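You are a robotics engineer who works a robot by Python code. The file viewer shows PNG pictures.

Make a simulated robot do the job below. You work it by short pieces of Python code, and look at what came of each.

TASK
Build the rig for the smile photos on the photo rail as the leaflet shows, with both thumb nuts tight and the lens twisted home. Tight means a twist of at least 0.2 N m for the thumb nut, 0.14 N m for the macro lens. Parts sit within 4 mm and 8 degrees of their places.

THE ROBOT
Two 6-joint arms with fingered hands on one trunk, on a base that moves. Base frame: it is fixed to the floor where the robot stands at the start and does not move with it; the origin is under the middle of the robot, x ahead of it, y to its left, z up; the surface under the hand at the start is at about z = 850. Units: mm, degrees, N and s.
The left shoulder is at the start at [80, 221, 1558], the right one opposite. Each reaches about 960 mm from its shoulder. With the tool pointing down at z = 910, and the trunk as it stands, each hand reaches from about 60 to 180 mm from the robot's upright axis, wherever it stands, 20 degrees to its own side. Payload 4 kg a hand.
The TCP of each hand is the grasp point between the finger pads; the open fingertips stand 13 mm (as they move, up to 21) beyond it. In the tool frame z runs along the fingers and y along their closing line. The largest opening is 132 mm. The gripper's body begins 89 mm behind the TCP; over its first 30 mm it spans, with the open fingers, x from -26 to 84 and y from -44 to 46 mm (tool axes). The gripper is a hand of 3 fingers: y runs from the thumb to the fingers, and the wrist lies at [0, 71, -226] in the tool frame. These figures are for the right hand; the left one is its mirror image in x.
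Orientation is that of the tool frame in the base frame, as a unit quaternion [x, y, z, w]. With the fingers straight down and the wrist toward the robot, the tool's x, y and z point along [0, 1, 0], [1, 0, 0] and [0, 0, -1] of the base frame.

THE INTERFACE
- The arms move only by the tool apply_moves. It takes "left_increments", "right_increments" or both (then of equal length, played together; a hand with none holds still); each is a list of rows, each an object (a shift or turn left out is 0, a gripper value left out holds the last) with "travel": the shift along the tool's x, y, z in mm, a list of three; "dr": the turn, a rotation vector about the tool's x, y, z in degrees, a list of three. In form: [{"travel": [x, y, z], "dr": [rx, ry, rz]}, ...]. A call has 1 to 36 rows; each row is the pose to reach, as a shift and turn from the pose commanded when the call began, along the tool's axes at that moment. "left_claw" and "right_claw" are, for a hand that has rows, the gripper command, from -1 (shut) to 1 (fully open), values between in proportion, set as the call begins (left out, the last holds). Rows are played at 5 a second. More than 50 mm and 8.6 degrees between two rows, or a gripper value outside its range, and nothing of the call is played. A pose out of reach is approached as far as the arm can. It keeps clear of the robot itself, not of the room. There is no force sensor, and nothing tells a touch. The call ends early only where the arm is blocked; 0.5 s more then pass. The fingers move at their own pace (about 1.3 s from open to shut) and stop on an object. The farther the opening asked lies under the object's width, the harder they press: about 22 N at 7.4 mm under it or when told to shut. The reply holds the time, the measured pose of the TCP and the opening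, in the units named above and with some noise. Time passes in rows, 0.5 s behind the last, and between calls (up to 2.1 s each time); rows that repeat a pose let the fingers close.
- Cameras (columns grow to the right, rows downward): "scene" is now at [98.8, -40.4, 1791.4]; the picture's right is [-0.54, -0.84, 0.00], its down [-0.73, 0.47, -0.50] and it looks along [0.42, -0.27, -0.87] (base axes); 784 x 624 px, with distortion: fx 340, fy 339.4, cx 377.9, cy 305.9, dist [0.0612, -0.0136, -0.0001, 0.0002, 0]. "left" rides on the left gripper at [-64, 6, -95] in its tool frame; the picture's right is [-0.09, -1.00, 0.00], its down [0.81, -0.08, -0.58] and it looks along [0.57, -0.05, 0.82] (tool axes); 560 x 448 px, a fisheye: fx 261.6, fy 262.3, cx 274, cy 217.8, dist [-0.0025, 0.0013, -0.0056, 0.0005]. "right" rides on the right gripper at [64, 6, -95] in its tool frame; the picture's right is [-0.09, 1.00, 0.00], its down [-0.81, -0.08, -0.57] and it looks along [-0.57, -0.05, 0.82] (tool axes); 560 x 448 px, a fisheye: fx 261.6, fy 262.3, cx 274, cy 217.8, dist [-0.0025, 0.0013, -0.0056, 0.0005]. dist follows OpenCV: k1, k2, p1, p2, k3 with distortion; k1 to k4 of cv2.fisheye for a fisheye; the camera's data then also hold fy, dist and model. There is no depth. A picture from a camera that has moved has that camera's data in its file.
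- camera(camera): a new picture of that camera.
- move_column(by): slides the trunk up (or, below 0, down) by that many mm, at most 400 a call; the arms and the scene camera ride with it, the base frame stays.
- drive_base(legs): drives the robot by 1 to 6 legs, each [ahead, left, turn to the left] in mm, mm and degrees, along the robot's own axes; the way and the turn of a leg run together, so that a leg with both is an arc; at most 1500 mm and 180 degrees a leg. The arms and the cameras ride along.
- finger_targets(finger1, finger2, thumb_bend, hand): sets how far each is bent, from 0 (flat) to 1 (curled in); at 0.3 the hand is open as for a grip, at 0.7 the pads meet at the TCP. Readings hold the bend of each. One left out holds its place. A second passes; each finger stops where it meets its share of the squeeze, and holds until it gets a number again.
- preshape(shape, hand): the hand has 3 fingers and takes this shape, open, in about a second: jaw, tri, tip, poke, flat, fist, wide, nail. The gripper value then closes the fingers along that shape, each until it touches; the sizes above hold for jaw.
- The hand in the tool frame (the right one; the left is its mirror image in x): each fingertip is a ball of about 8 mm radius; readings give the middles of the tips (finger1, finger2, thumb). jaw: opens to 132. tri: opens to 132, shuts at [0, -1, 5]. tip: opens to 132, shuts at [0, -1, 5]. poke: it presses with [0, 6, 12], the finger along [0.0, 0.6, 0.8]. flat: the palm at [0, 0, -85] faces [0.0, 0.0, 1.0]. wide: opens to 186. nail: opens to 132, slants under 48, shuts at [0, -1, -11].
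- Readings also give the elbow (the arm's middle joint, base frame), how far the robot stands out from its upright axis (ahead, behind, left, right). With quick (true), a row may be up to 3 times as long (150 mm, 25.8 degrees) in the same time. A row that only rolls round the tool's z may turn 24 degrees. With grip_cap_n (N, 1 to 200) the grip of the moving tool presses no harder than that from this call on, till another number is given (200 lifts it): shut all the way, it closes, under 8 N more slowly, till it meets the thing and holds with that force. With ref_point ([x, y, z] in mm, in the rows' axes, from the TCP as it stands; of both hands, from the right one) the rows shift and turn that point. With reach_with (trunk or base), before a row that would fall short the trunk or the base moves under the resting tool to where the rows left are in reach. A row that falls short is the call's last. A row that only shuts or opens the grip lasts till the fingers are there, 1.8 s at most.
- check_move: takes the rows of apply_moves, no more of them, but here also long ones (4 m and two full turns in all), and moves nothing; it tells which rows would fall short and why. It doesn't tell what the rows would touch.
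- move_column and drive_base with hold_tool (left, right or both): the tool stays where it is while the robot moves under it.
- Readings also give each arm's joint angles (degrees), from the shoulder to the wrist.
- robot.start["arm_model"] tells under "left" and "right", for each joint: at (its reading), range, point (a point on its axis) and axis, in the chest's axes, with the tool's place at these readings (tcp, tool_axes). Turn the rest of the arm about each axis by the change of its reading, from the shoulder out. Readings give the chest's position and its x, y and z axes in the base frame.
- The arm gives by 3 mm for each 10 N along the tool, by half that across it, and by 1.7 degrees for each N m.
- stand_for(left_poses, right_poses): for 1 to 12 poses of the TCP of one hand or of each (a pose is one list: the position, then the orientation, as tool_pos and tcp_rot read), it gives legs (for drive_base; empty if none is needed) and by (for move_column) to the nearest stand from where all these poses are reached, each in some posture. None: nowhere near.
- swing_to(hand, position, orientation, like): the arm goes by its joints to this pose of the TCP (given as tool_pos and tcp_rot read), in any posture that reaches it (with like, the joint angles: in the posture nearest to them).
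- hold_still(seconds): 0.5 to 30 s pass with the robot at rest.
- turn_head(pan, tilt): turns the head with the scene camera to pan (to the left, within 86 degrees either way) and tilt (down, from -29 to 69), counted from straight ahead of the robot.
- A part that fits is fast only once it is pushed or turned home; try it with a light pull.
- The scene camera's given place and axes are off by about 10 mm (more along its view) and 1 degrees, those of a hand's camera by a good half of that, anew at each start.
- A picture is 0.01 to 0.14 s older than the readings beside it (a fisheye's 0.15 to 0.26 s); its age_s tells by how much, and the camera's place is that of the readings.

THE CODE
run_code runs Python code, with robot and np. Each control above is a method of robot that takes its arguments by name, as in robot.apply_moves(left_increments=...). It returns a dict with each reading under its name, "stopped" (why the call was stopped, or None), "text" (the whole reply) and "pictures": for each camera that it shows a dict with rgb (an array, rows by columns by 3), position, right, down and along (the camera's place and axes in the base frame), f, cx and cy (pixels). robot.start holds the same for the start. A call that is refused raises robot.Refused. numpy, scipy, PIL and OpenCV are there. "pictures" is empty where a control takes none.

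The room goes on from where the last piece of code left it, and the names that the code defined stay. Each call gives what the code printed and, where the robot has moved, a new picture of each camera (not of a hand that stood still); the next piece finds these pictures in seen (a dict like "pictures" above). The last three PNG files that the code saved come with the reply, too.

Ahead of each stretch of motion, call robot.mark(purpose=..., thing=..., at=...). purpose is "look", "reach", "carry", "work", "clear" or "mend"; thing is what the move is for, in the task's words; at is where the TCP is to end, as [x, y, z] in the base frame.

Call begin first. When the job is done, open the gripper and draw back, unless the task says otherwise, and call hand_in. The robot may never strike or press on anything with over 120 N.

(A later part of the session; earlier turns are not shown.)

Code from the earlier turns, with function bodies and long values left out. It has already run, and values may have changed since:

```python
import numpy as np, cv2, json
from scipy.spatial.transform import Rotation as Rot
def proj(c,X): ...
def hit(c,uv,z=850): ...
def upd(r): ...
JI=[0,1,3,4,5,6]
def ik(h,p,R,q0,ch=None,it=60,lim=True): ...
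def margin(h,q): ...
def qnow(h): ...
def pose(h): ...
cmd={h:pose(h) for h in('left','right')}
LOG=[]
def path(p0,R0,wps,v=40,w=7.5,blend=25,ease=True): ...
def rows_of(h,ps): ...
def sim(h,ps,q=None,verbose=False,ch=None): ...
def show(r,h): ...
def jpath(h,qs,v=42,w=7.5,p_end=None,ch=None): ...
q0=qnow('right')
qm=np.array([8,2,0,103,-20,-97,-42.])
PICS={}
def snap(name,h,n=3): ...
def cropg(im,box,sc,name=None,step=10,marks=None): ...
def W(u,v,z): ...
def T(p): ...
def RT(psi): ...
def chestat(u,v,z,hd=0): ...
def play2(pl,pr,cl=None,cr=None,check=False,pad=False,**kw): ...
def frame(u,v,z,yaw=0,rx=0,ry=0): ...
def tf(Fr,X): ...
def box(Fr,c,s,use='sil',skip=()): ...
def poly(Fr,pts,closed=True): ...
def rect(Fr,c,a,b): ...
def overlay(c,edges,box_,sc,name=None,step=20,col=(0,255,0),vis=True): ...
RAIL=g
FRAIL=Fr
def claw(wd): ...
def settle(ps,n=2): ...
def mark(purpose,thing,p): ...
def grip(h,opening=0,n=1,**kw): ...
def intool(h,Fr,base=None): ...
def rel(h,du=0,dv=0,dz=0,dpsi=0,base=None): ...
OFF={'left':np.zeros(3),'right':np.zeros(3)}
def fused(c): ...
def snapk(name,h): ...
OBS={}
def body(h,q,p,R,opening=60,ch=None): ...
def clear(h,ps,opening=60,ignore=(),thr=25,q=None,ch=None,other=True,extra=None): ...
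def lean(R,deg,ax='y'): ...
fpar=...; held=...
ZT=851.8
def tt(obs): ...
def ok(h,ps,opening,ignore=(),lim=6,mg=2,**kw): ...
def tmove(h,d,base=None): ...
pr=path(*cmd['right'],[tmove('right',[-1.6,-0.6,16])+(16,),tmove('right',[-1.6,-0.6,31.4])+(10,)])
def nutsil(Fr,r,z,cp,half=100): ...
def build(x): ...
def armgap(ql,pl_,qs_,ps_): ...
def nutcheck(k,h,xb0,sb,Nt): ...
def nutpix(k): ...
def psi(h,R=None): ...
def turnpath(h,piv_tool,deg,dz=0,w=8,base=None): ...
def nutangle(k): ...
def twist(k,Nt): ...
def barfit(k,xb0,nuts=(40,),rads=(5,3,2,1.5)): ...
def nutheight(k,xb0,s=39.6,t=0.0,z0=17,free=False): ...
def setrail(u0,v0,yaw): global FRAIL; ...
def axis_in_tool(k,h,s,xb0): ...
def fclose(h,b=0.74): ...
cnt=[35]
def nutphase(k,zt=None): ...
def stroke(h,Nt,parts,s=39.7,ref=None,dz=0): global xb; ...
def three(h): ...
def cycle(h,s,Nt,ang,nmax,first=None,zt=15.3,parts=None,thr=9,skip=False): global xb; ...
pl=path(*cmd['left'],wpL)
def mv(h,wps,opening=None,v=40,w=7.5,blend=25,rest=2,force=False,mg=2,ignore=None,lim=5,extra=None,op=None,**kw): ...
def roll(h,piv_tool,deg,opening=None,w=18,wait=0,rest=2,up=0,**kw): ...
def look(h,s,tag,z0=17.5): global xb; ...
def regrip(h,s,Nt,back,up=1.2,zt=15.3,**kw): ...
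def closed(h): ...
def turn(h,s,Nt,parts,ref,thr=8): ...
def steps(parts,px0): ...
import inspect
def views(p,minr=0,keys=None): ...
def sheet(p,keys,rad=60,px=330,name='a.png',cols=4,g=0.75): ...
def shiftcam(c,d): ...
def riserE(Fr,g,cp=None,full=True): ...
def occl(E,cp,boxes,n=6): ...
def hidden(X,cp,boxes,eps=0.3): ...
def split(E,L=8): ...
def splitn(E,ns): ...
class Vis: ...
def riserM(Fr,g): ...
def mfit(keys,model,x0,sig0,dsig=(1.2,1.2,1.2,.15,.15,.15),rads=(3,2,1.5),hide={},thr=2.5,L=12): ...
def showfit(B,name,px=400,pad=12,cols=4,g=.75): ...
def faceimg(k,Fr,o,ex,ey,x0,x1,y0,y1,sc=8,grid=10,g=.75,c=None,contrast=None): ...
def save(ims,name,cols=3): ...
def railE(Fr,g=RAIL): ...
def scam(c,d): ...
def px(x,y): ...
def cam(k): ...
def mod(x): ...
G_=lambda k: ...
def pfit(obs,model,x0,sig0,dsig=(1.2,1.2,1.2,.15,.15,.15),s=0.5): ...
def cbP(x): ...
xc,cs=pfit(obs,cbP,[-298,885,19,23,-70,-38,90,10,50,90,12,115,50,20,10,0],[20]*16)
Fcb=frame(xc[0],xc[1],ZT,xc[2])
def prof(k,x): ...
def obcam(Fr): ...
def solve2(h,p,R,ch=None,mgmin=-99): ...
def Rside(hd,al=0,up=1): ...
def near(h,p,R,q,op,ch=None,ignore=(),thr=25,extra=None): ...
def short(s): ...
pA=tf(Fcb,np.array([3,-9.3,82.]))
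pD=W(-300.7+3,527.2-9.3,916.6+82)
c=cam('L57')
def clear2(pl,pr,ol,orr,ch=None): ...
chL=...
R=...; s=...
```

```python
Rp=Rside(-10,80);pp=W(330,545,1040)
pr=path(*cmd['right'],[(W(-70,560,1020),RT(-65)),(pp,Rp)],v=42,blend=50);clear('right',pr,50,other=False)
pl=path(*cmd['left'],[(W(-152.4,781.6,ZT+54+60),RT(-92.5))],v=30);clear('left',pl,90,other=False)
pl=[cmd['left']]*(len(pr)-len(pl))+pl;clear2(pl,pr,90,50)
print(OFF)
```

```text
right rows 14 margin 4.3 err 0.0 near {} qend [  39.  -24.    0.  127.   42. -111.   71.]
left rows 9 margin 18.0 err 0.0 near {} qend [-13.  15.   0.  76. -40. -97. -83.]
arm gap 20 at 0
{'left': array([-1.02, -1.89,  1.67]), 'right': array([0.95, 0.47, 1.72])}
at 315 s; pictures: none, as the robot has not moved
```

```python
Rp=Rside(-10,72);pp=W(340,575,1030)
pr=path(*cmd['right'],[(W(-70,560,1020),RT(-65)),(pp,Rp)],v=42,blend=50);assert ok('right',pr,(50,88),other=False,mg=4)
pl=path(*cmd['left'],[(W(-152.4,781.6,ZT+54+60),RT(-92.5))],v=30);pl=[cmd['left']]*(len(pr)-len(pl))+pl;assert clear2(pl,pr,90,88)>15
mark('reach','riser',W(-152.4,781.6,ZT+54))
play2(settle(pl,2),settle(pr,2),claw(90),claw(88),pad=True)
cnt[0]=100
def shot(h):
    cnt[0]+=1;k=h[0].upper()+str(cnt[0]);snapk(k,h);print(k);return k
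k=shot('left')
```

```text
right rows 14 margin 11.4 err 0.0 near {} qend [  40.  -24.    0.  124.   44. -104.   64.]
arm gap 20 at 0
left t 318.9 pos [815.8 -98.8 983.4] d_cmd [26.6   7.44 17.6 ] rot_err [-0.02 -0.11 -3.04] w 90.4 stopped None q [-10.9  16.5   0.   76.6 -40.1 -95.3 -88.2]
right t 318.9 pos [ 461.7 -426.7 1025. ] d_cmd [26.06 79.7  -5.  ] rot_err [0.64 3.74 7.05] w 87.4 stopped None q [ 18.8 -27.8   0.  126.6  41.3 -95.7  74.8]
L101
at 319 s; pictures: scene, right, left
```

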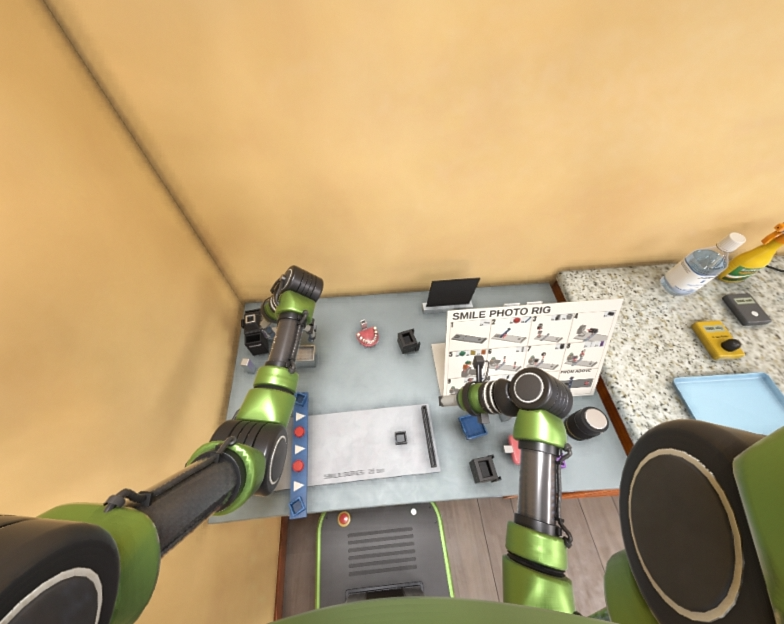

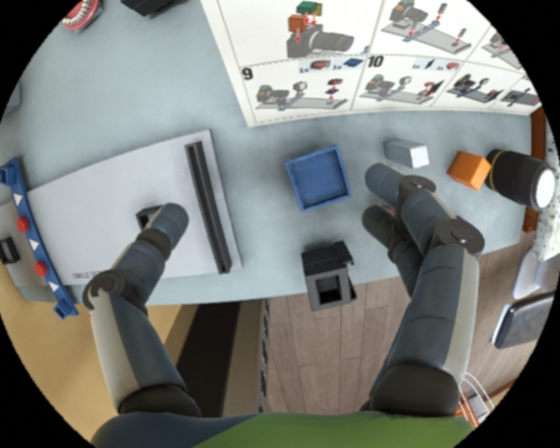

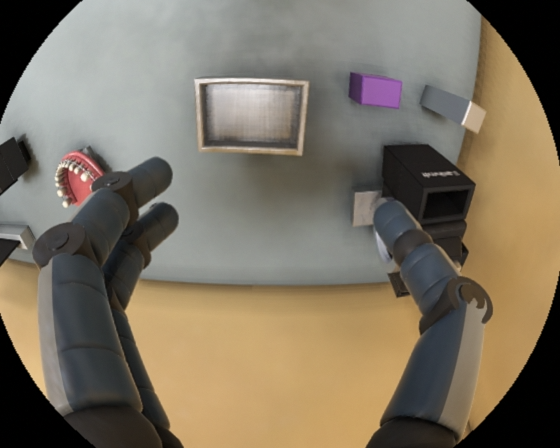

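```python
print(LOG[-1][:1500]);print(T(pose('left')[0]),T(pose('right')[0]))
```

```text
time_s: 318.9
left_tool_pos: [815.8, -98.8, 983.4]
left_tcp_rot: [0.978, -0.21, 0.001, 0.0]
left_gripper_width: 90.4
left_shape: jaw
left_bend: [0.43, 0.43, 0.42]
left_fingertips: [[-11.8, 52.8, 6.1], [11.8, 52.8, 6.2], [-0.2, -54.8, 3.8]]
left_joint angles: [-10.9, 16.5, 0.0, 76.6, -40.1, -95.3, -88.2]
left_elbow: [484.8, 2.1, 1230.1]
right_tool_pos: [461.7, -426.7, 1025.0]
right_tcp_rot: [0.975, -0.185, 0.121, 0.032]
right_gripper_width: 87.4
right_shape: jaw
right_bend: [0.44, 0.44, 0.44]
right_fingertips: [[11.9, 51.2, 6.0], [-11.8, 52.7, 5.6], [-0.2, -53.2, 4.0]]
right_joint angles: [18.8, -27.8, 0.0, 126.6, 41.3, -95.7, 74.8]
right_elbow: [107.7, -261.3, 1229.4]
right hand out of reach, approached as far as the arm can: row 12 (row 12: the arm would meet the robot's body; short by 35.0 mm and 3.0 degrees)
left joints allow a turn about the tool's z of: [80.0, -40.0]
right joints allow a turn about the tool's z of: [0.0, -30.0]
trunk travel left (down, up): [-832.0, 8.0]
robot x, y, heading: [214.0, -108.0, -18.2]
stands out: [608.0, 290.0, 305.0, 349.0]
chest position: [217.0, -111.3, 1580.2]
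chest axes: [[0.9506, -0.3105, -0.0015], [0.3105, 0.9506, 0.0002], [0.0013, -0.0006, 1.0]]
head pan, tilt: [-5.1, 58.0]
[-167.97  804.41  983.4 ] [ 256.15  574.13 1025.  ]
at 319 s; pictures: none, as the robot has not moved
```

```python
print([T(pl[i][0]).round(1) for i in(10,11,12)])
cmd['left']=pl[11];cmd['right']=pose('right')
def short_of(r):return 'out of reach' in r['text']
def play(h,ps,claw=None,quiet=False,**kw):
    r=None
    for i in range(0,len(ps),36):
        ch=ps[i:i+36];a={h+'_increments':rows_of(h,ch)}
        if claw is not None:a[h+'_claw']=float(claw)
        r=upd(robot.apply_moves(**a,**kw));cmd[h]=ch[-1];LOG.append(r['text'])
        if r['stopped'] or short_of(r):
            print('STOPPED',r['text']);cmd[h]=pose(h);raise RuntimeError('stopped or short')
    if not quiet:show(r,h)
    return r
_play2=play2
def play2(*a,**k):
    r=_play2(*a,**k)
    if not k.get('check') and (r['stopped'] or short_of(r)):
        print(r['text']);cmd['left']=pose('left');cmd['right']=pose('right');raise RuntimeError('stopped or short')
    return r
def chk(h,ps):
    k=int(np.ceil(len(ps)/36));t=robot.check_move(**{h+'_increments':rows_of(h,ps[::-1][::k][::-1])})['text'];print(t[:600]);return t
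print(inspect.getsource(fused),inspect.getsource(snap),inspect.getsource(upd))
kL=shot('left');kR=shot('right');print(T(PICS[kL]['base'][0]),T(cmd['left'][0]),T(PICS[kR]['base'][0]),T(cmd['right'][0]))
RS=[60,40,46,68,48,63,61.6,41.6,51,0]
def risE(Fr,low=True):
    E=rect(Fr,[0,0,63],68,48);Bx=[(Fr,[0,0,23],[60,40,46]),(Fr,[0,0,54.5],[68,48,17])]
    E+=rect(Fr,[0,0,51],61.4,41.4) if False else []
    if low:E+=box(*Bx[1],'sil',skip=('top',))+box(*Bx[0],'sil',skip=('top',))
    return E,Bx
x,B=mfit([kL],lambda x:risE(frame(*x)),[-152.4,781.6,ZT,-2.5],[3,3,1,1],dsig=(),rads=(3,2,1.5));showfit(B,'a.png',700)
```

```text
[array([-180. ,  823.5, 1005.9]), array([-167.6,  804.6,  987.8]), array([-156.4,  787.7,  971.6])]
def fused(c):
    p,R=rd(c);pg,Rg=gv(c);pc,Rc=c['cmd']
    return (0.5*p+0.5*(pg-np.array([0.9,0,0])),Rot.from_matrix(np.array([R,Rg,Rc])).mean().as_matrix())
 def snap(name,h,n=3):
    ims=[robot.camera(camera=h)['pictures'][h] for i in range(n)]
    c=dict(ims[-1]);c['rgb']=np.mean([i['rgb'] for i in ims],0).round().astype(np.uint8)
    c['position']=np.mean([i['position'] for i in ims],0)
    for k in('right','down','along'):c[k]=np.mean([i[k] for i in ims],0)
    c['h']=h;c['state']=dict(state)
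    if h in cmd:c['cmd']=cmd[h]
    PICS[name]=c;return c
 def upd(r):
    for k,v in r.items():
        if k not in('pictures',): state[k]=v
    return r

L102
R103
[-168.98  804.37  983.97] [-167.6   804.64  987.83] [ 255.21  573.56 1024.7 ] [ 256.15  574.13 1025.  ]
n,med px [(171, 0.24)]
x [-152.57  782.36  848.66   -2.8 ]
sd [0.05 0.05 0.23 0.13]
at 319 s; pictures: a.png
```

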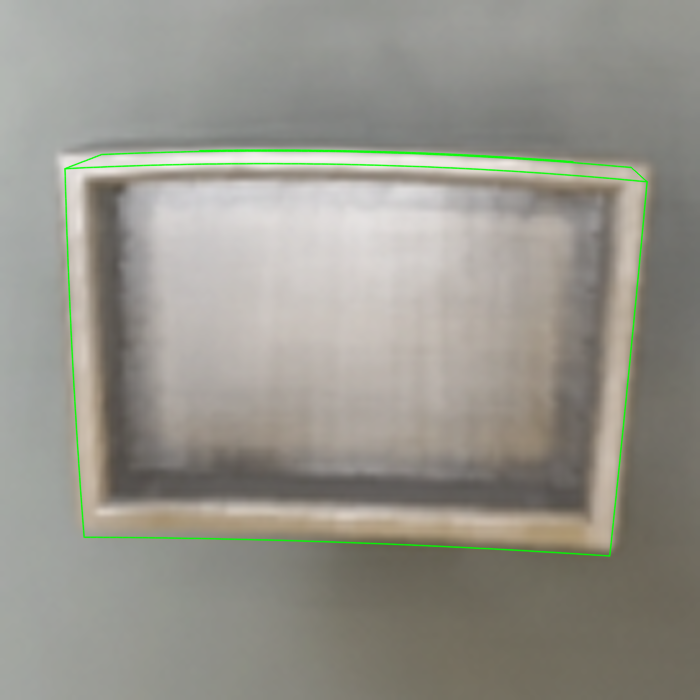

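```python
x,B=mfit([kL],lambda x:(rect(frame(*x),[0,0,63],68,48),[]),[-152.4,781.0,ZT+1,-2.5],[3,3,3,1],dsig=(),rads=(2,1.5,1));showfit(B,'a.png',700)
Fris=frame(*x)
x2,cs=pfit({kL:dict(wft=(412,172),wfb=(384,146))},cbP,xc,[5,5,1]+[.01]*13,dsig=()) if False else (None,None)
c=cam(kL);P=cbP(xc);cropg(G_(kL),(335,60,500,310),4.5,'b.png',marks=proj(c,np.array(list(P.values()))));
```

```text
n,med px [(115, 0.23)]
x [-152.68  780.75  849.57   -2.77]
sd [0.06 0.06 0.2  0.12]
at 319 s; pictures: a.png, b.png
```

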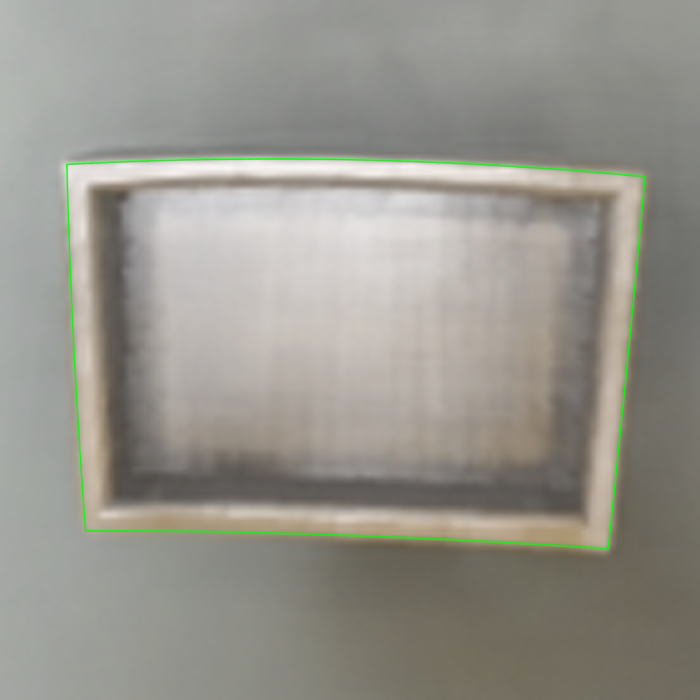

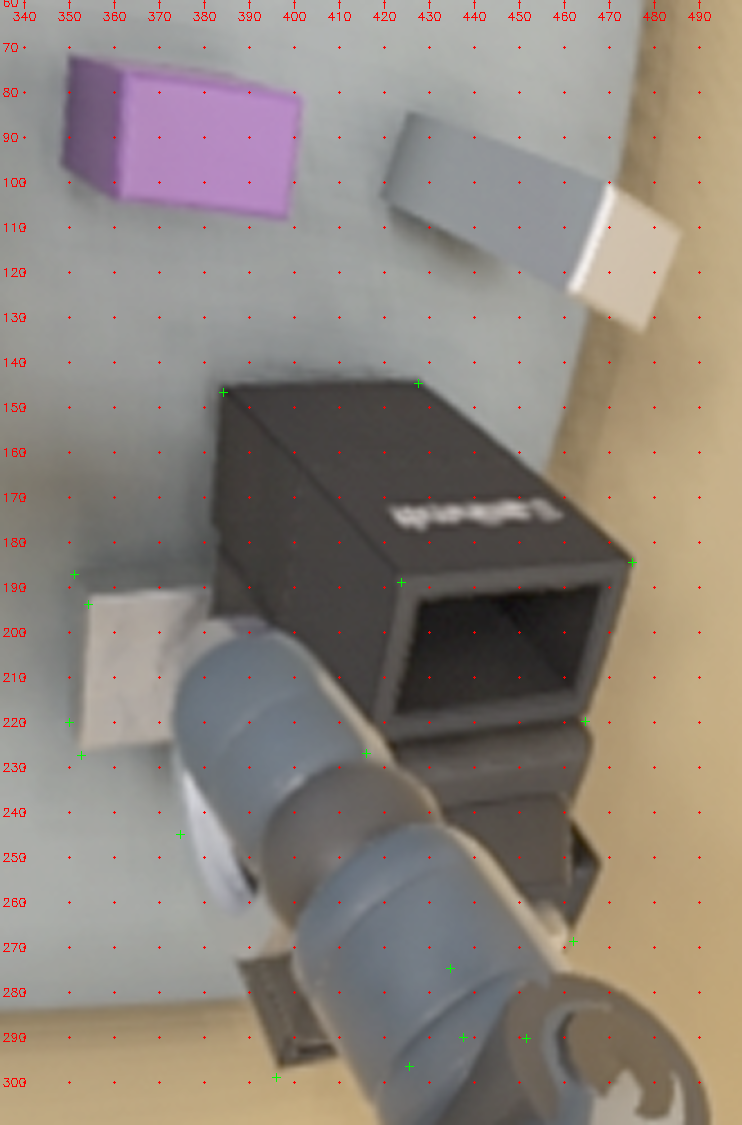

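```python
RIS=dict(a=67.2,b=47.2)
off=W(0.8,-0.3,2.8);Rg=RT(-92.8);pg=W(-152.7,780.8,ZT+59.5)+off
mark('reach','riser',pg)
mv('left',[(pg+[0,0,40],Rg),(pg,Rg,22)],v=35,rest=1,ignore=('riser',))
grip('left',0,4,grip_cap_n=18)
k=shot('left')
```

```text
left rows 5 margin 19.8 err 0.0 near {} qend [-13.  17.   0.  64. -39. -89. -76.]
left t 320.2 T [-152.89  778.58  912.1 ] d [-0.99 -1.92 -2.  ] w 90.4 mg 19.8
left t 322.9 pos [ 787.8 -104.9  909.8] d_cmd [-0.2   1.46 -4.3 ] rot_err [ 0.    0.   -0.18] w 62.7 stopped None q [-13.3  15.4   0.   65.9 -39.4 -89.4 -76.8]
   T [-153.22  779.84  909.8 ] tips [[-13.3, 40.4, 4.8], [11.5, 39.4, 5.0], [0.3, -40.2, 4.3]]
L104
at 323 s; pictures: scene, left
```

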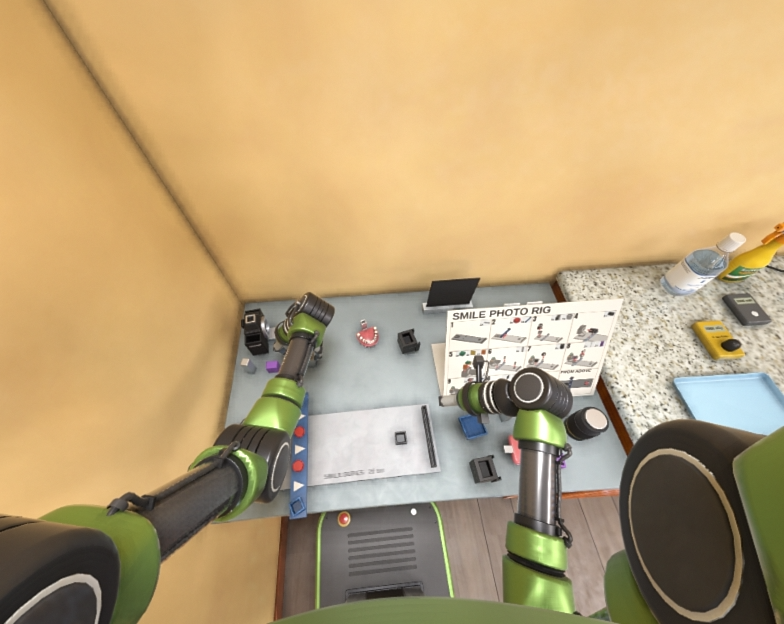

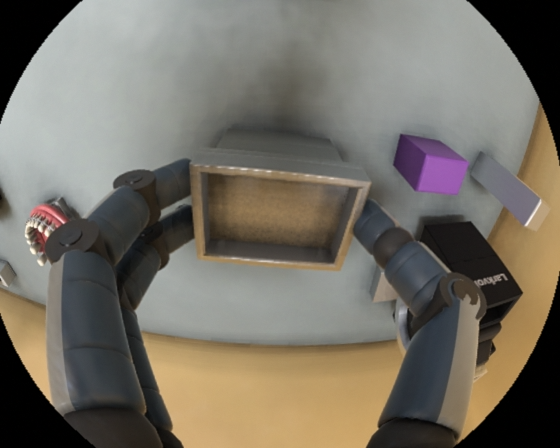

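```python
def risE(Fr,low=True):
    a,b=67.2,47.2
    E=poly(Fr,[[-a/2,-b/2,63],[-a/2,b/2,63],[a/2,b/2,63],[a/2,-b/2,63]],False)+poly(Fr,[[-a/2,-b/2,46],[a/2,-b/2,46]],False)
    if low:E+=poly(Fr,[[-30,-20,22],[-30,-20,0],[30,-20,0],[30,-20,22]],False)
    return E,[]
x,B=mfit([k],lambda x:risE(frame(*x)),[-152.7,780.8,ZT,-2.8,0,0],[3,3,3,1,1,1],dsig=(),rads=(3,2,1.5,1));
B[0][1].extend(poly(frame(*x),[[-33.6,-23.6,63],[33.6,-23.6,63]],False));showfit(B,'a.png',1000)
tR=intool('left',frame(*x),PICS[k]['base']);print(tR[0].round(2),Rot.from_matrix(tR[1]).as_euler('xyz',degrees=True))
```

```text
n,med px [(135, 0.11)]
x [-153.34  782.15  852.23   -3.29    1.07    0.12]
sd [0.16 0.15 0.09 0.13 0.15 0.19]
[ 2.77  0.42 58.66] [-178.95   -0.1    90.42]
at 323 s; pictures: a.png
```

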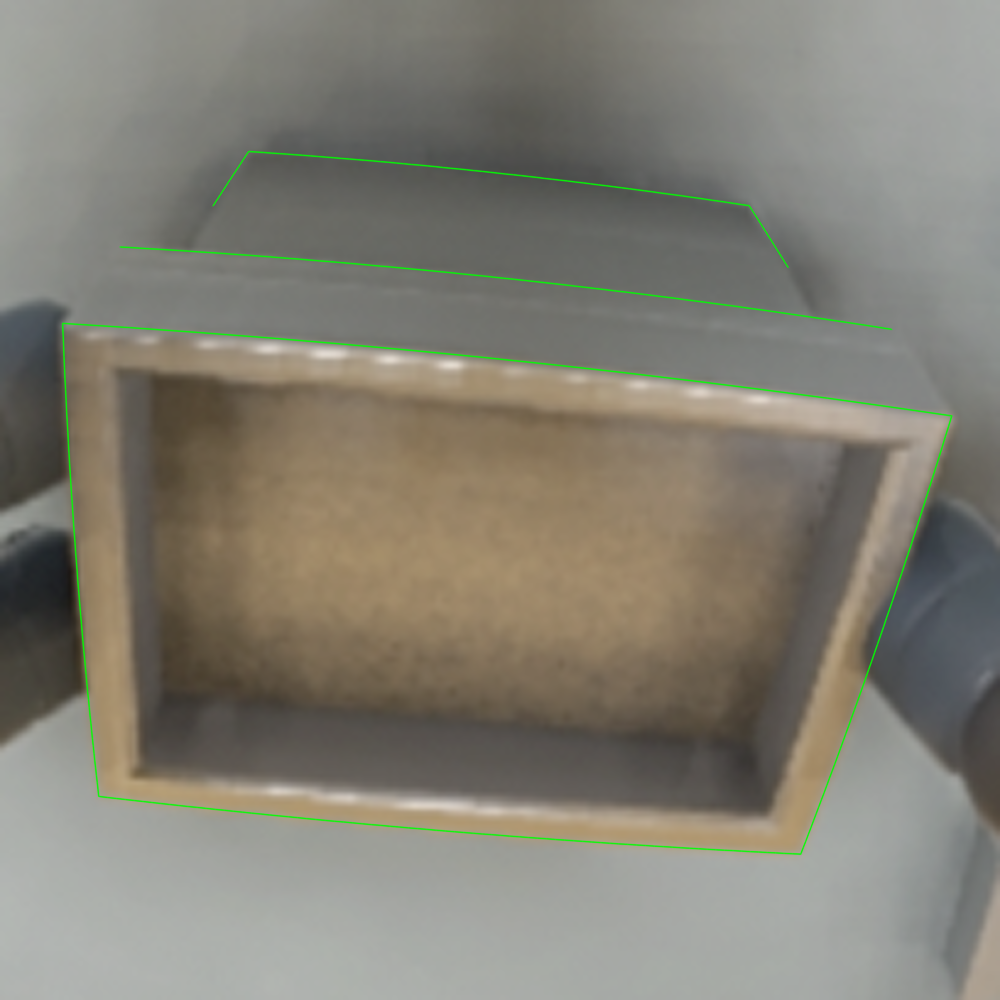

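```python
def goal(t,Fr):
    R=Fr[1]@t[1].T;return (Fr[0]-R@t[0],R)
def up(Fr,dz,du=0,dv=0):return (Fr[0]+W(du,dv,dz),Fr[1])
def loadpts(t,boxes,st=12):
    P=[]
    for c_,s in boxes:
        ax=[np.linspace(c_[i]-s[i]/2+2,c_[i]+s[i]/2-2,max(2,int(s[i]/st)+1)) for i in range(3)];P.append(np.stack(np.meshgrid(*ax),-1).reshape(-1,3))
    P=np.vstack(P);return np.c_[P@t[1].T+t[0],np.full(len(P),2.)]
tR=intool('left',frame(-153.3,781.4,852.2,-3.2,0.4,0.1),PICS[k]['base'])
FS=(tf(FRAIL,np.array([RAIL['uc'],0,0])),FRAIL[1]);OFF['left']=off
ph,Rh=goal(tR,up(FS,18+12,0,6));ph=ph+off
ex=loadpts(tR,[([0,0,23],[60,40,46]),([0,0,54.5],[68,48,17])]);del OBS['riser']
wps=[(cmd['left'][0]+W(0,-4,58),cmd['left'][1],25),(ph+W(15,40,14),Rh),(ph,Rh,22)]
ps=path(*cmd['left'],wps,40,blend=35);clear('left',ps,63,('table',),extra=ex);chk('left',ps);
```

```text
left rows 12 margin 16.0 err 0.0 near {('bsockF', 'load'): (20, 5), ('csock', 'load'): (14, 11), ('wallL', 'fin'): (25, 11)} qend [  6. -24.   0. 114. -40. -87. -94.]
every row is in reach
left fingertips at the last pose, as now bent (base frame): [[569.0, 62.0, 951.0], [592.0, 55.0, 951.0], [604.0, 135.0, 952.0]]
at 323 s; pictures: scene
```

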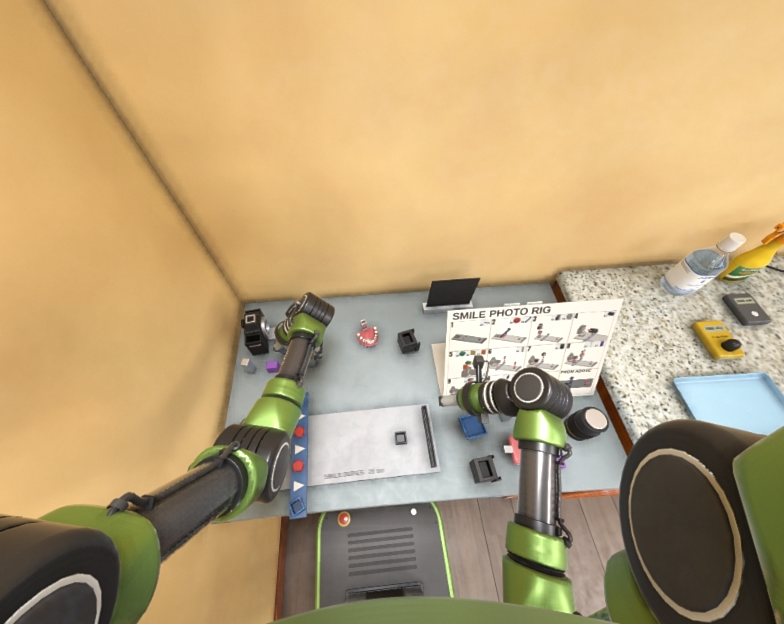

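```python
mark('carry','riser',goal(tR,FS)[0])
play('left',settle(ps,2));k=shot('left')
```

```text
left t 326.4 pos [592.9  97.1 955.6] d_cmd [-0.8   1.29 -1.5 ] rot_err [0.06 0.29 0.02] w 62.7 stopped None q [  6.  -24.7   0.  114.3 -39.9 -86.8 -94.1]
L105
at 326 s; pictures: scene, left
```

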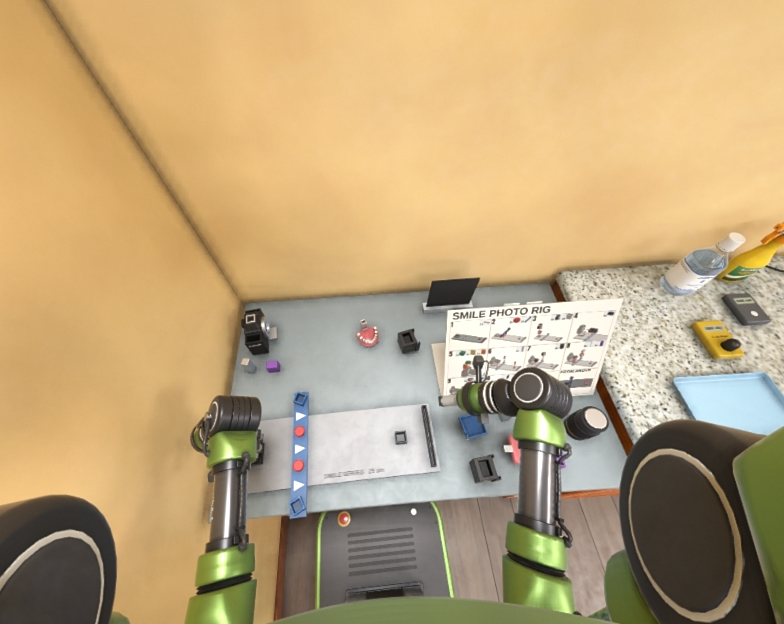

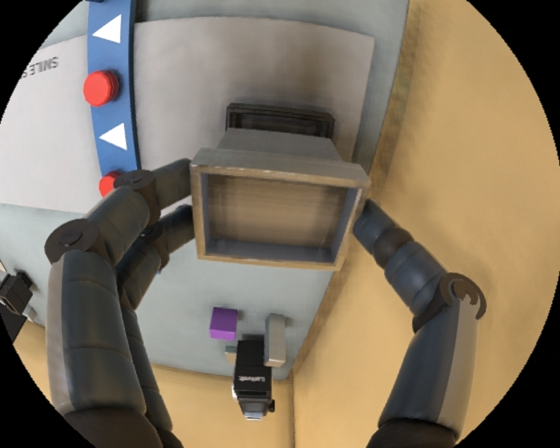

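```python
Fh=held(k,tR);xh,Bh=mfit([k],lambda x:risE(frame(*x)),fpar(Fh),[2,2,2,1,1,1],dsig=(),rads=(2,1.5,1));Fh=frame(*xh)
hb=[(Fh,[0,0,23],[62,42,48]),(Fh,[0,0,54.5],[70,50,19])]
def sockE(x):
    Fr=frame(*x);Bx=[(Fr,[0,0,9],[67.2,47.2,18])];return box(*Bx[0],'sil')+poly(Fr,[[-33.6,-23.6,18],[33.6,-23.6,18]],False)[:0],Bx+hb
xs,Bs=mfit([k],sockE,fpar(FS),[3,3,3,1,.2,.2],dsig=(),rads=(3,2,1.5),L=6)
def railM(x):
    Fr=frame(*x);g=RAIL;Bx=[(Fr,[g['uc'],0,9],[67.2,47.2,18])]
    return box(*Bx[0],'sil')+poly(Fr,[[-110,-g['Wd']/2,0],[-g['L']/2,-g['Wd']/2,0],[-g['L']/2,10,0]],False),Bx+hb
xr,Br=mfit([k],railM,fpar(FRAIL),[3,3,3,.5,.2,.2],dsig=(),rads=(3,2,1.5),L=6);print('socket by rail',T(tf(frame(*xr),np.array([RAIL['uc'],0,0]))))
c=cam(k);c2=dict(c);c2['rgb']=G_(k);overlay(c2,Bh[0][1]+Bs[0][1]+rect(frame(*xs),[0,0,18],61.2,41.2),(180,80,380,200),7,'a.png',step=1000);showfit(Br,'b.png',900)
```

```text
n,med px [(162, 0.1)]
x [-281.28  532.55  896.62    1.12    0.26    0.04]
sd [0.15 0.07 0.08 0.13 0.08 0.19]
n,med px [(51, 0.11)]
x [-281.52  526.4   867.24    1.3    -0.02   -0.  ]
sd [0.11 0.1  0.44 0.18 0.2  0.2 ]
n,med px [(167, 0.15)]
x [-71.93 532.07 863.49   1.35   0.27   0.01]
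sd [0.09 0.2  0.68 0.06 0.18 0.15]
socket by rail [-281.07  527.12  863.54]
at 326 s; pictures: a.png, b.png
```

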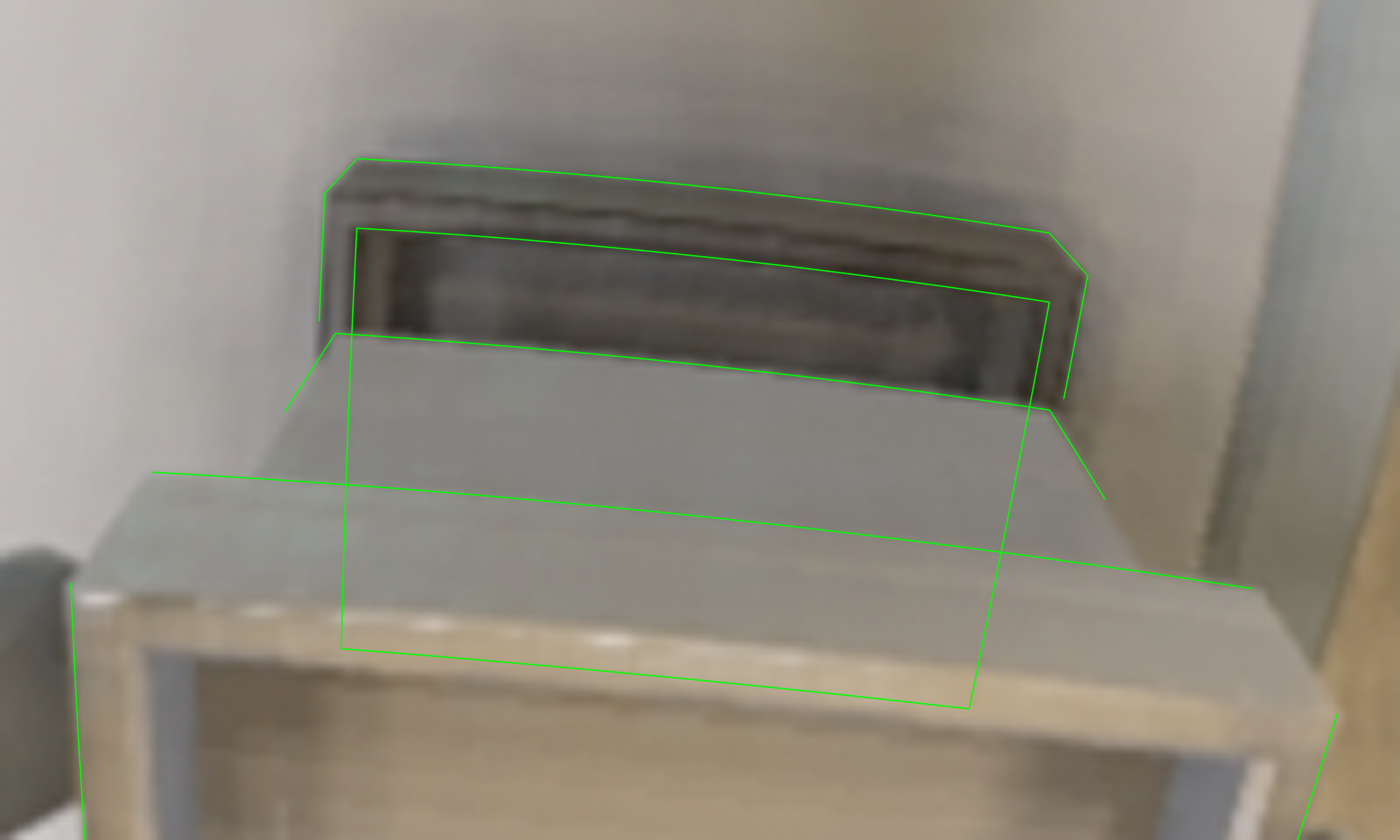

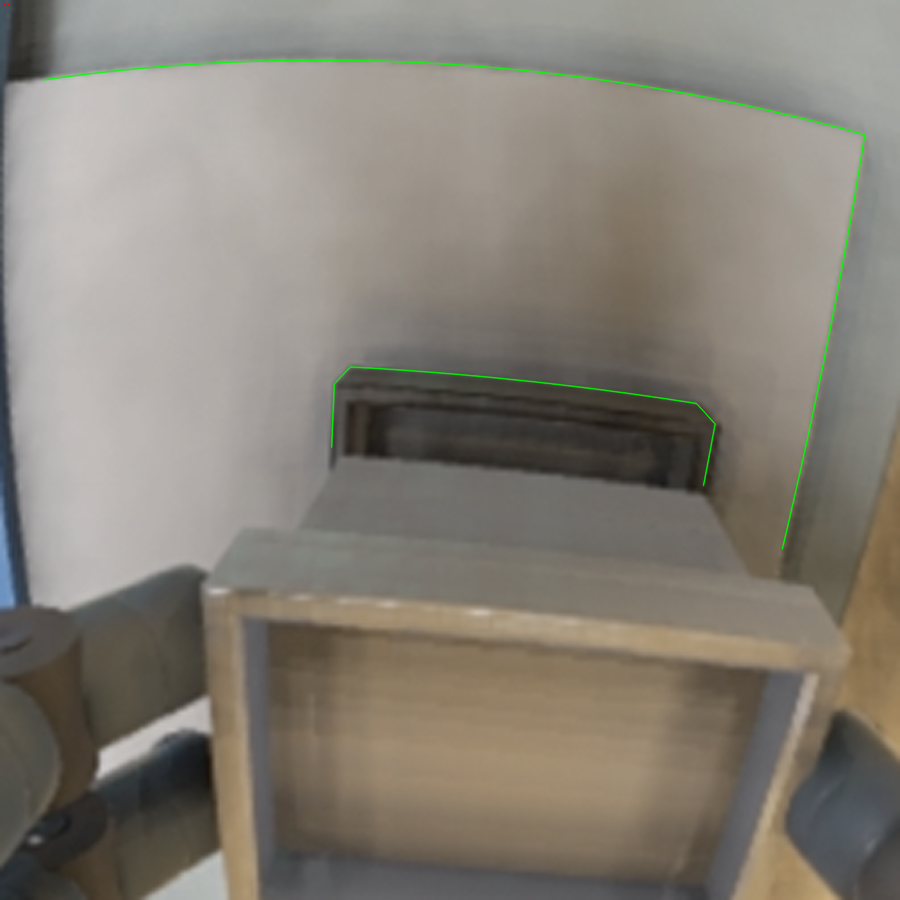

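```python
def carry_to(h,Fnow,Fto,base=None):
    """commanded pose that takes the held thing from Fnow to Fto (both as seen in one picture)"""
    p,R=base or cmd[h];Q=Fto[1]@Fnow[1].T;return (Fto[0]+Q@(p-Fnow[0]),Q@R)
FSn=frame(-281.4,526.7,865.5,1.3);gS=carry_to('left',Fh,FSn)
mv('left',[(gS[0]+[0,0,23],gS[1],10),(gS[0]+[0,0,10],gS[1],6)],blend=3,rest=2)
k=shot('left');xh2,Bh=mfit([k],lambda x:risE(frame(*x),False),fpar(held(k,tR)),[2,2,2,1,1,1],dsig=(),rads=(2,1.5,1))
print(intool('left',frame(*xh2),PICS[k]['base'])[0]);cropg(G_(k),(170,80,390,290),5,'a.png',step=1000);
```

```text
left t 327.8 T [-282.1   524.33  933.6 ] d [-0.84 -1.72 -2.37] w 62.4 mg 28.2
L106
n,med px [(121, 0.13)]
x [-281.33  526.29  875.77    1.07   -0.32   -0.33]
sd [0.2  0.42 0.16 0.16 0.39 0.24]
[ 2.02  1.01 58.59]
at 328 s; pictures: scene, left, a.png
```

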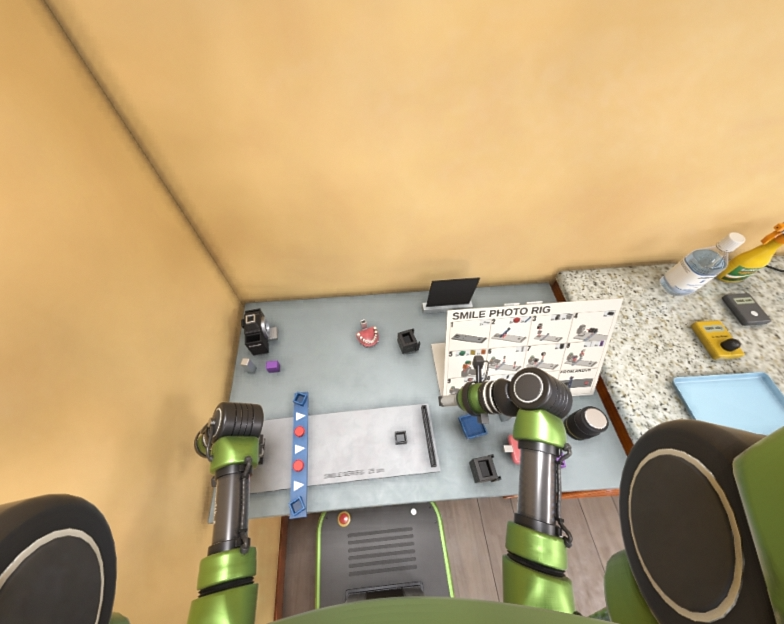

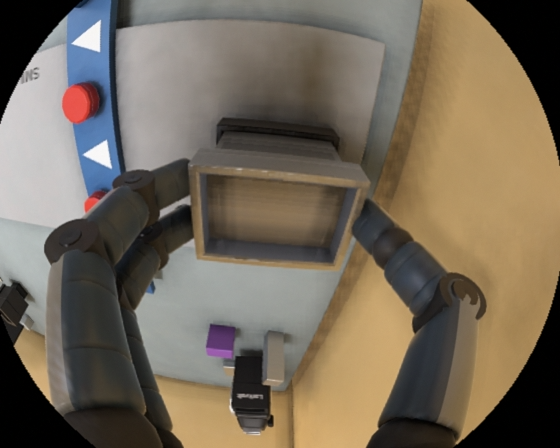

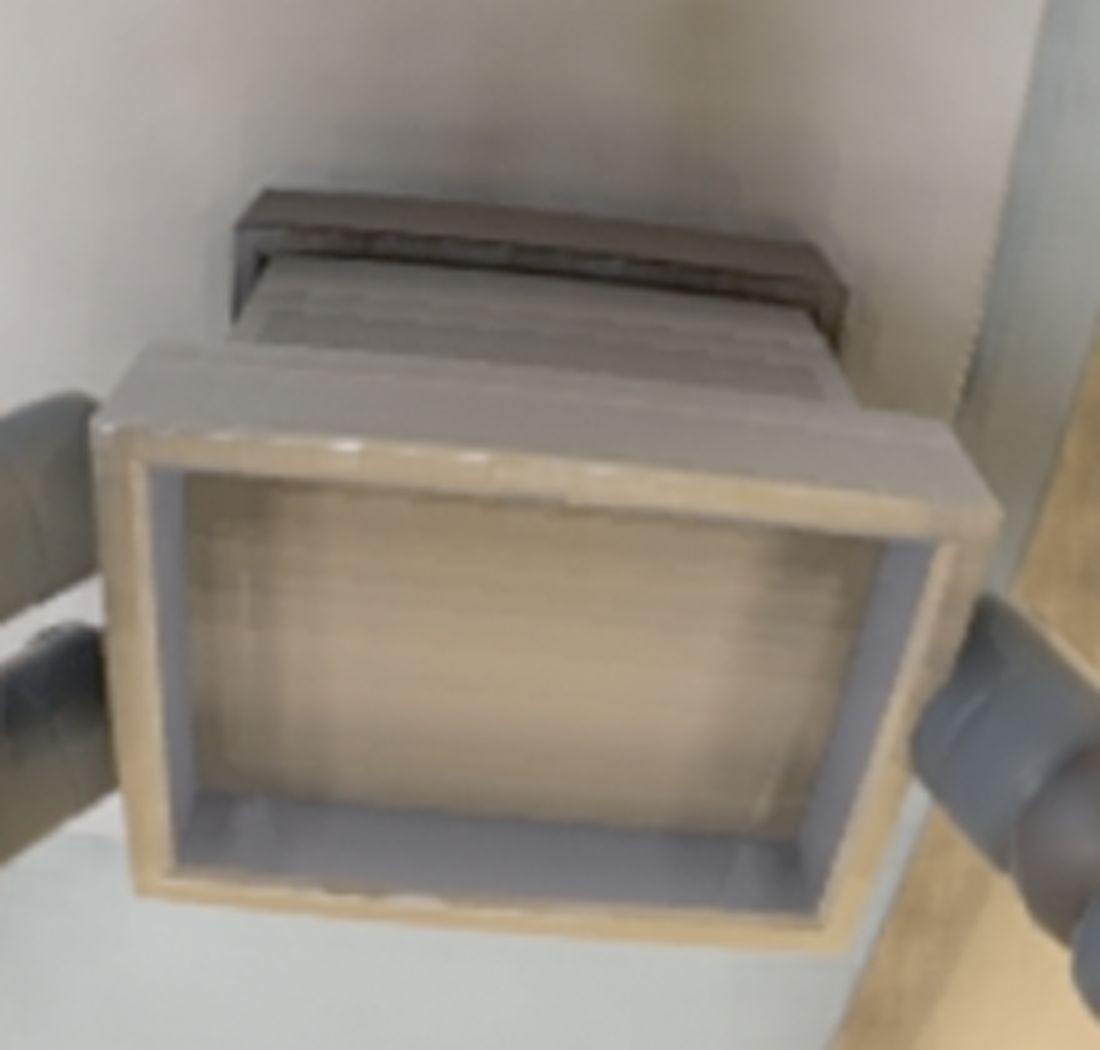

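```python
mark('work','riser',gS[0])
mv('left',[(gS[0]+[0,0,-5],gS[1],7)],rest=2)
k=shot('left');xh2,Bh=mfit([k],lambda x:risE(frame(*x),False),fpar(held(k,tR)),[2,2,2,1,1,1],dsig=(),rads=(2,1.5,1))
print(intool('left',frame(*xh2),PICS[k]['base'])[0]);Fh=frame(*xh2);hb=[(Fh,[0,0,23],[62,42,48]),(Fh,[0,0,54.5],[70,50,19])]
xs,Bs=mfit([k],sockE,fpar(FSn),[3,3,3,1,.2,.2],dsig=(),rads=(3,2,1.5),L=6);xr,Br=mfit([k],railM,fpar(FRAIL),[3,3,3,.5,.2,.2],dsig=(),rads=(3,2,1.5),L=6)
cropg(G_(k),(170,80,390,290),5,'a.png',step=1000);
```

```text
left t 329.2 T [-281.59  524.4   924.9 ] d [-0.34 -1.65  3.93] w 62.4 mg 30.9
L107
n,med px [(123, 0.12)]
x [-281.14  527.11  867.28    1.05    0.38   -0.21]
sd [0.19 0.41 0.15 0.15 0.37 0.23]
[ 2.47  0.61 57.36]
n,med px [(56, 0.1)]
x [-280.98  527.02  868.25    1.25   -0.03   -0.  ]
sd [0.1  0.1  0.33 0.15 0.2  0.2 ]
n,med px [(184, 0.16)]
x [-71.37 532.76 866.27   1.39   0.27  -0.1 ]
sd [0.08 0.16 0.58 0.05 0.18 0.14]
at 329 s; pictures: scene, left, a.png
```

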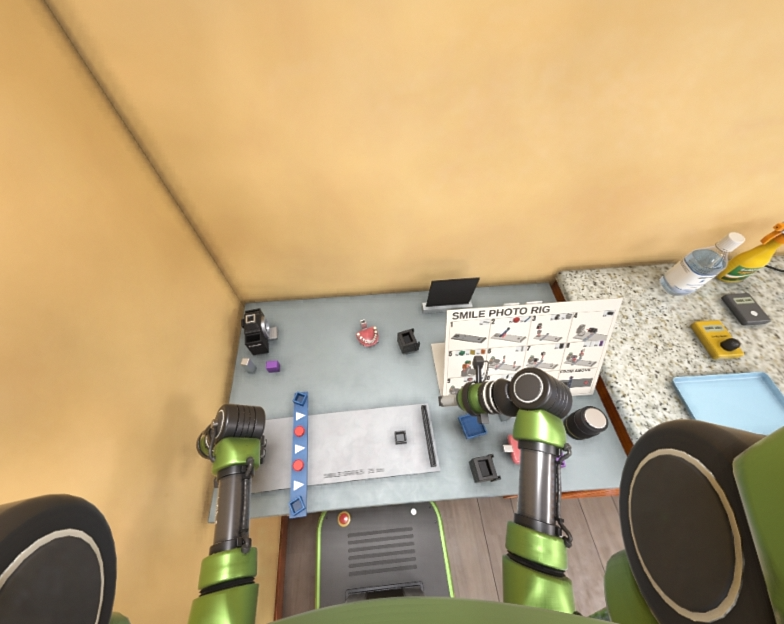

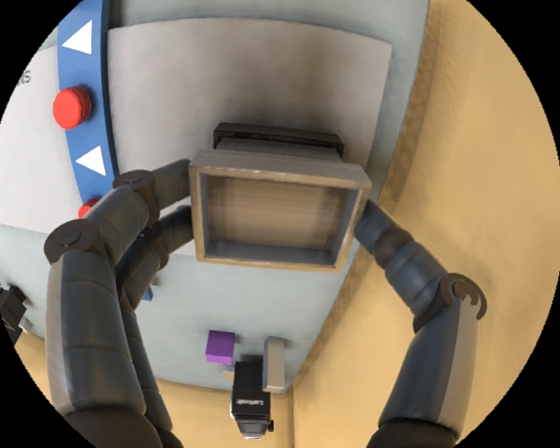

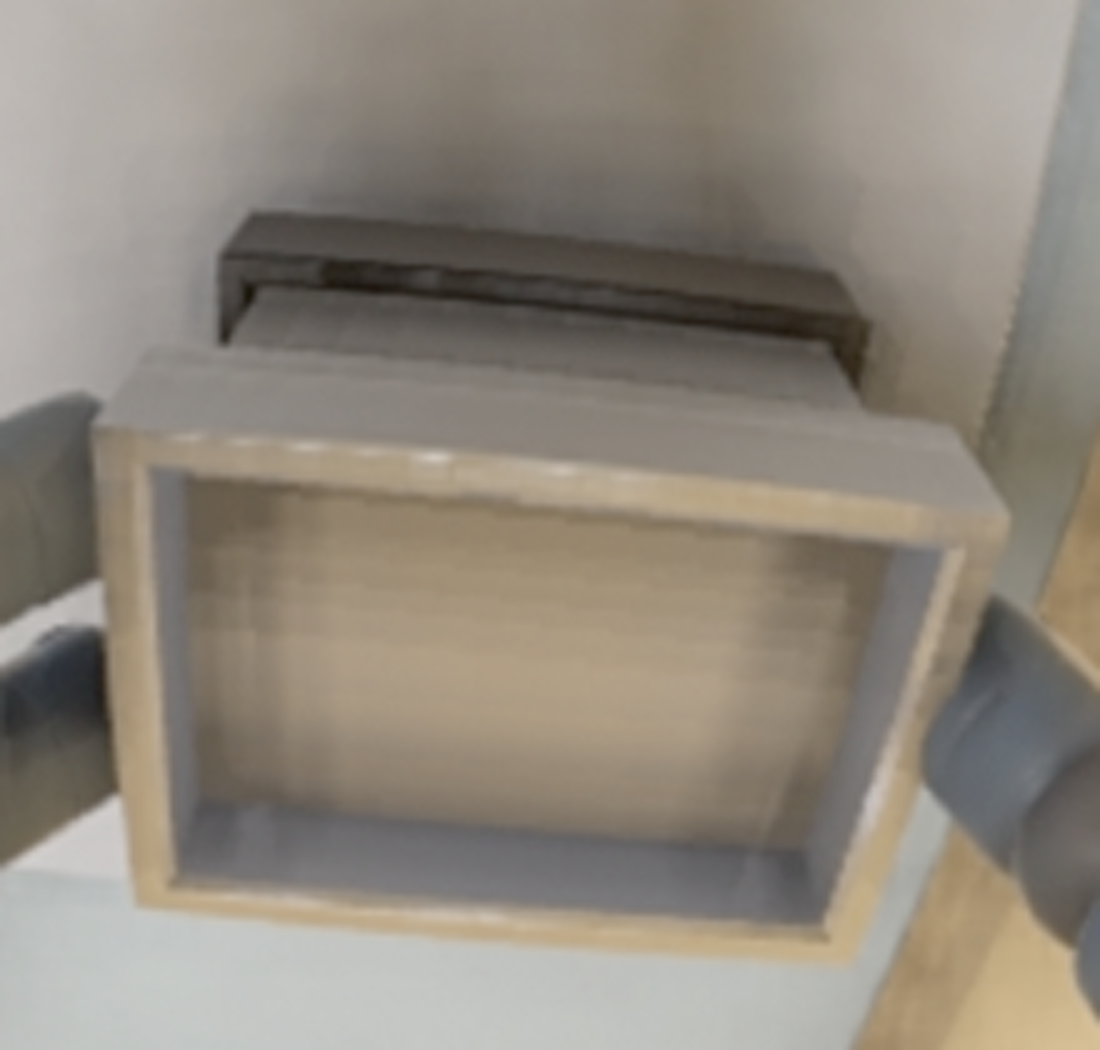

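```python
mv('left',[(gS[0]+[0,0,5],gS[1],7)],rest=2)
k=shot('left');xh2,Bh=mfit([k],lambda x:risE(frame(*x),False),fpar(held(k,tR)),[2,2,2,1,1,1],dsig=(),rads=(2,1.5,1))
print(intool('left',frame(*xh2),PICS[k]['base'])[0]);Fh=frame(*xh2);hb=[(Fh,[0,0,23],[62,42,48]),(Fh,[0,0,54.5],[70,50,19])]
xs,Bs=mfit([k],sockE,fpar(FSn),[3,3,3,1,.2,.2],dsig=(),rads=(3,2,1.5),L=6);xr,Br=mfit([k],railM,fpar(FRAIL),[3,3,3,.5,.2,.2],dsig=(),rads=(3,2,1.5),L=6)
cropg(G_(k),(170,80,390,290),5,'a.png',step=1000);
```

```text
left t 330.3 T [-281.19  524.75  928.6 ] d [ 0.07 -1.3  -2.37] w 62.6 mg 31.3
L108
n,med px [(123, 0.12)]
x [-281.47  527.23  870.84    1.      0.47   -0.27]
sd [0.19 0.36 0.13 0.14 0.34 0.22]
[ 2.73  0.59 58.39]
n,med px [(51, 0.09)]
x [-281.42  527.04  868.28    1.25   -0.02   -0.  ]
sd [0.1  0.1  0.37 0.16 0.2  0.2 ]
n,med px [(172, 0.18)]
x [-71.84 532.69 865.94   1.37   0.18  -0.03]
sd [0.09 0.17 0.61 0.05 0.18 0.14]
at 330 s; pictures: scene, left, a.png
```

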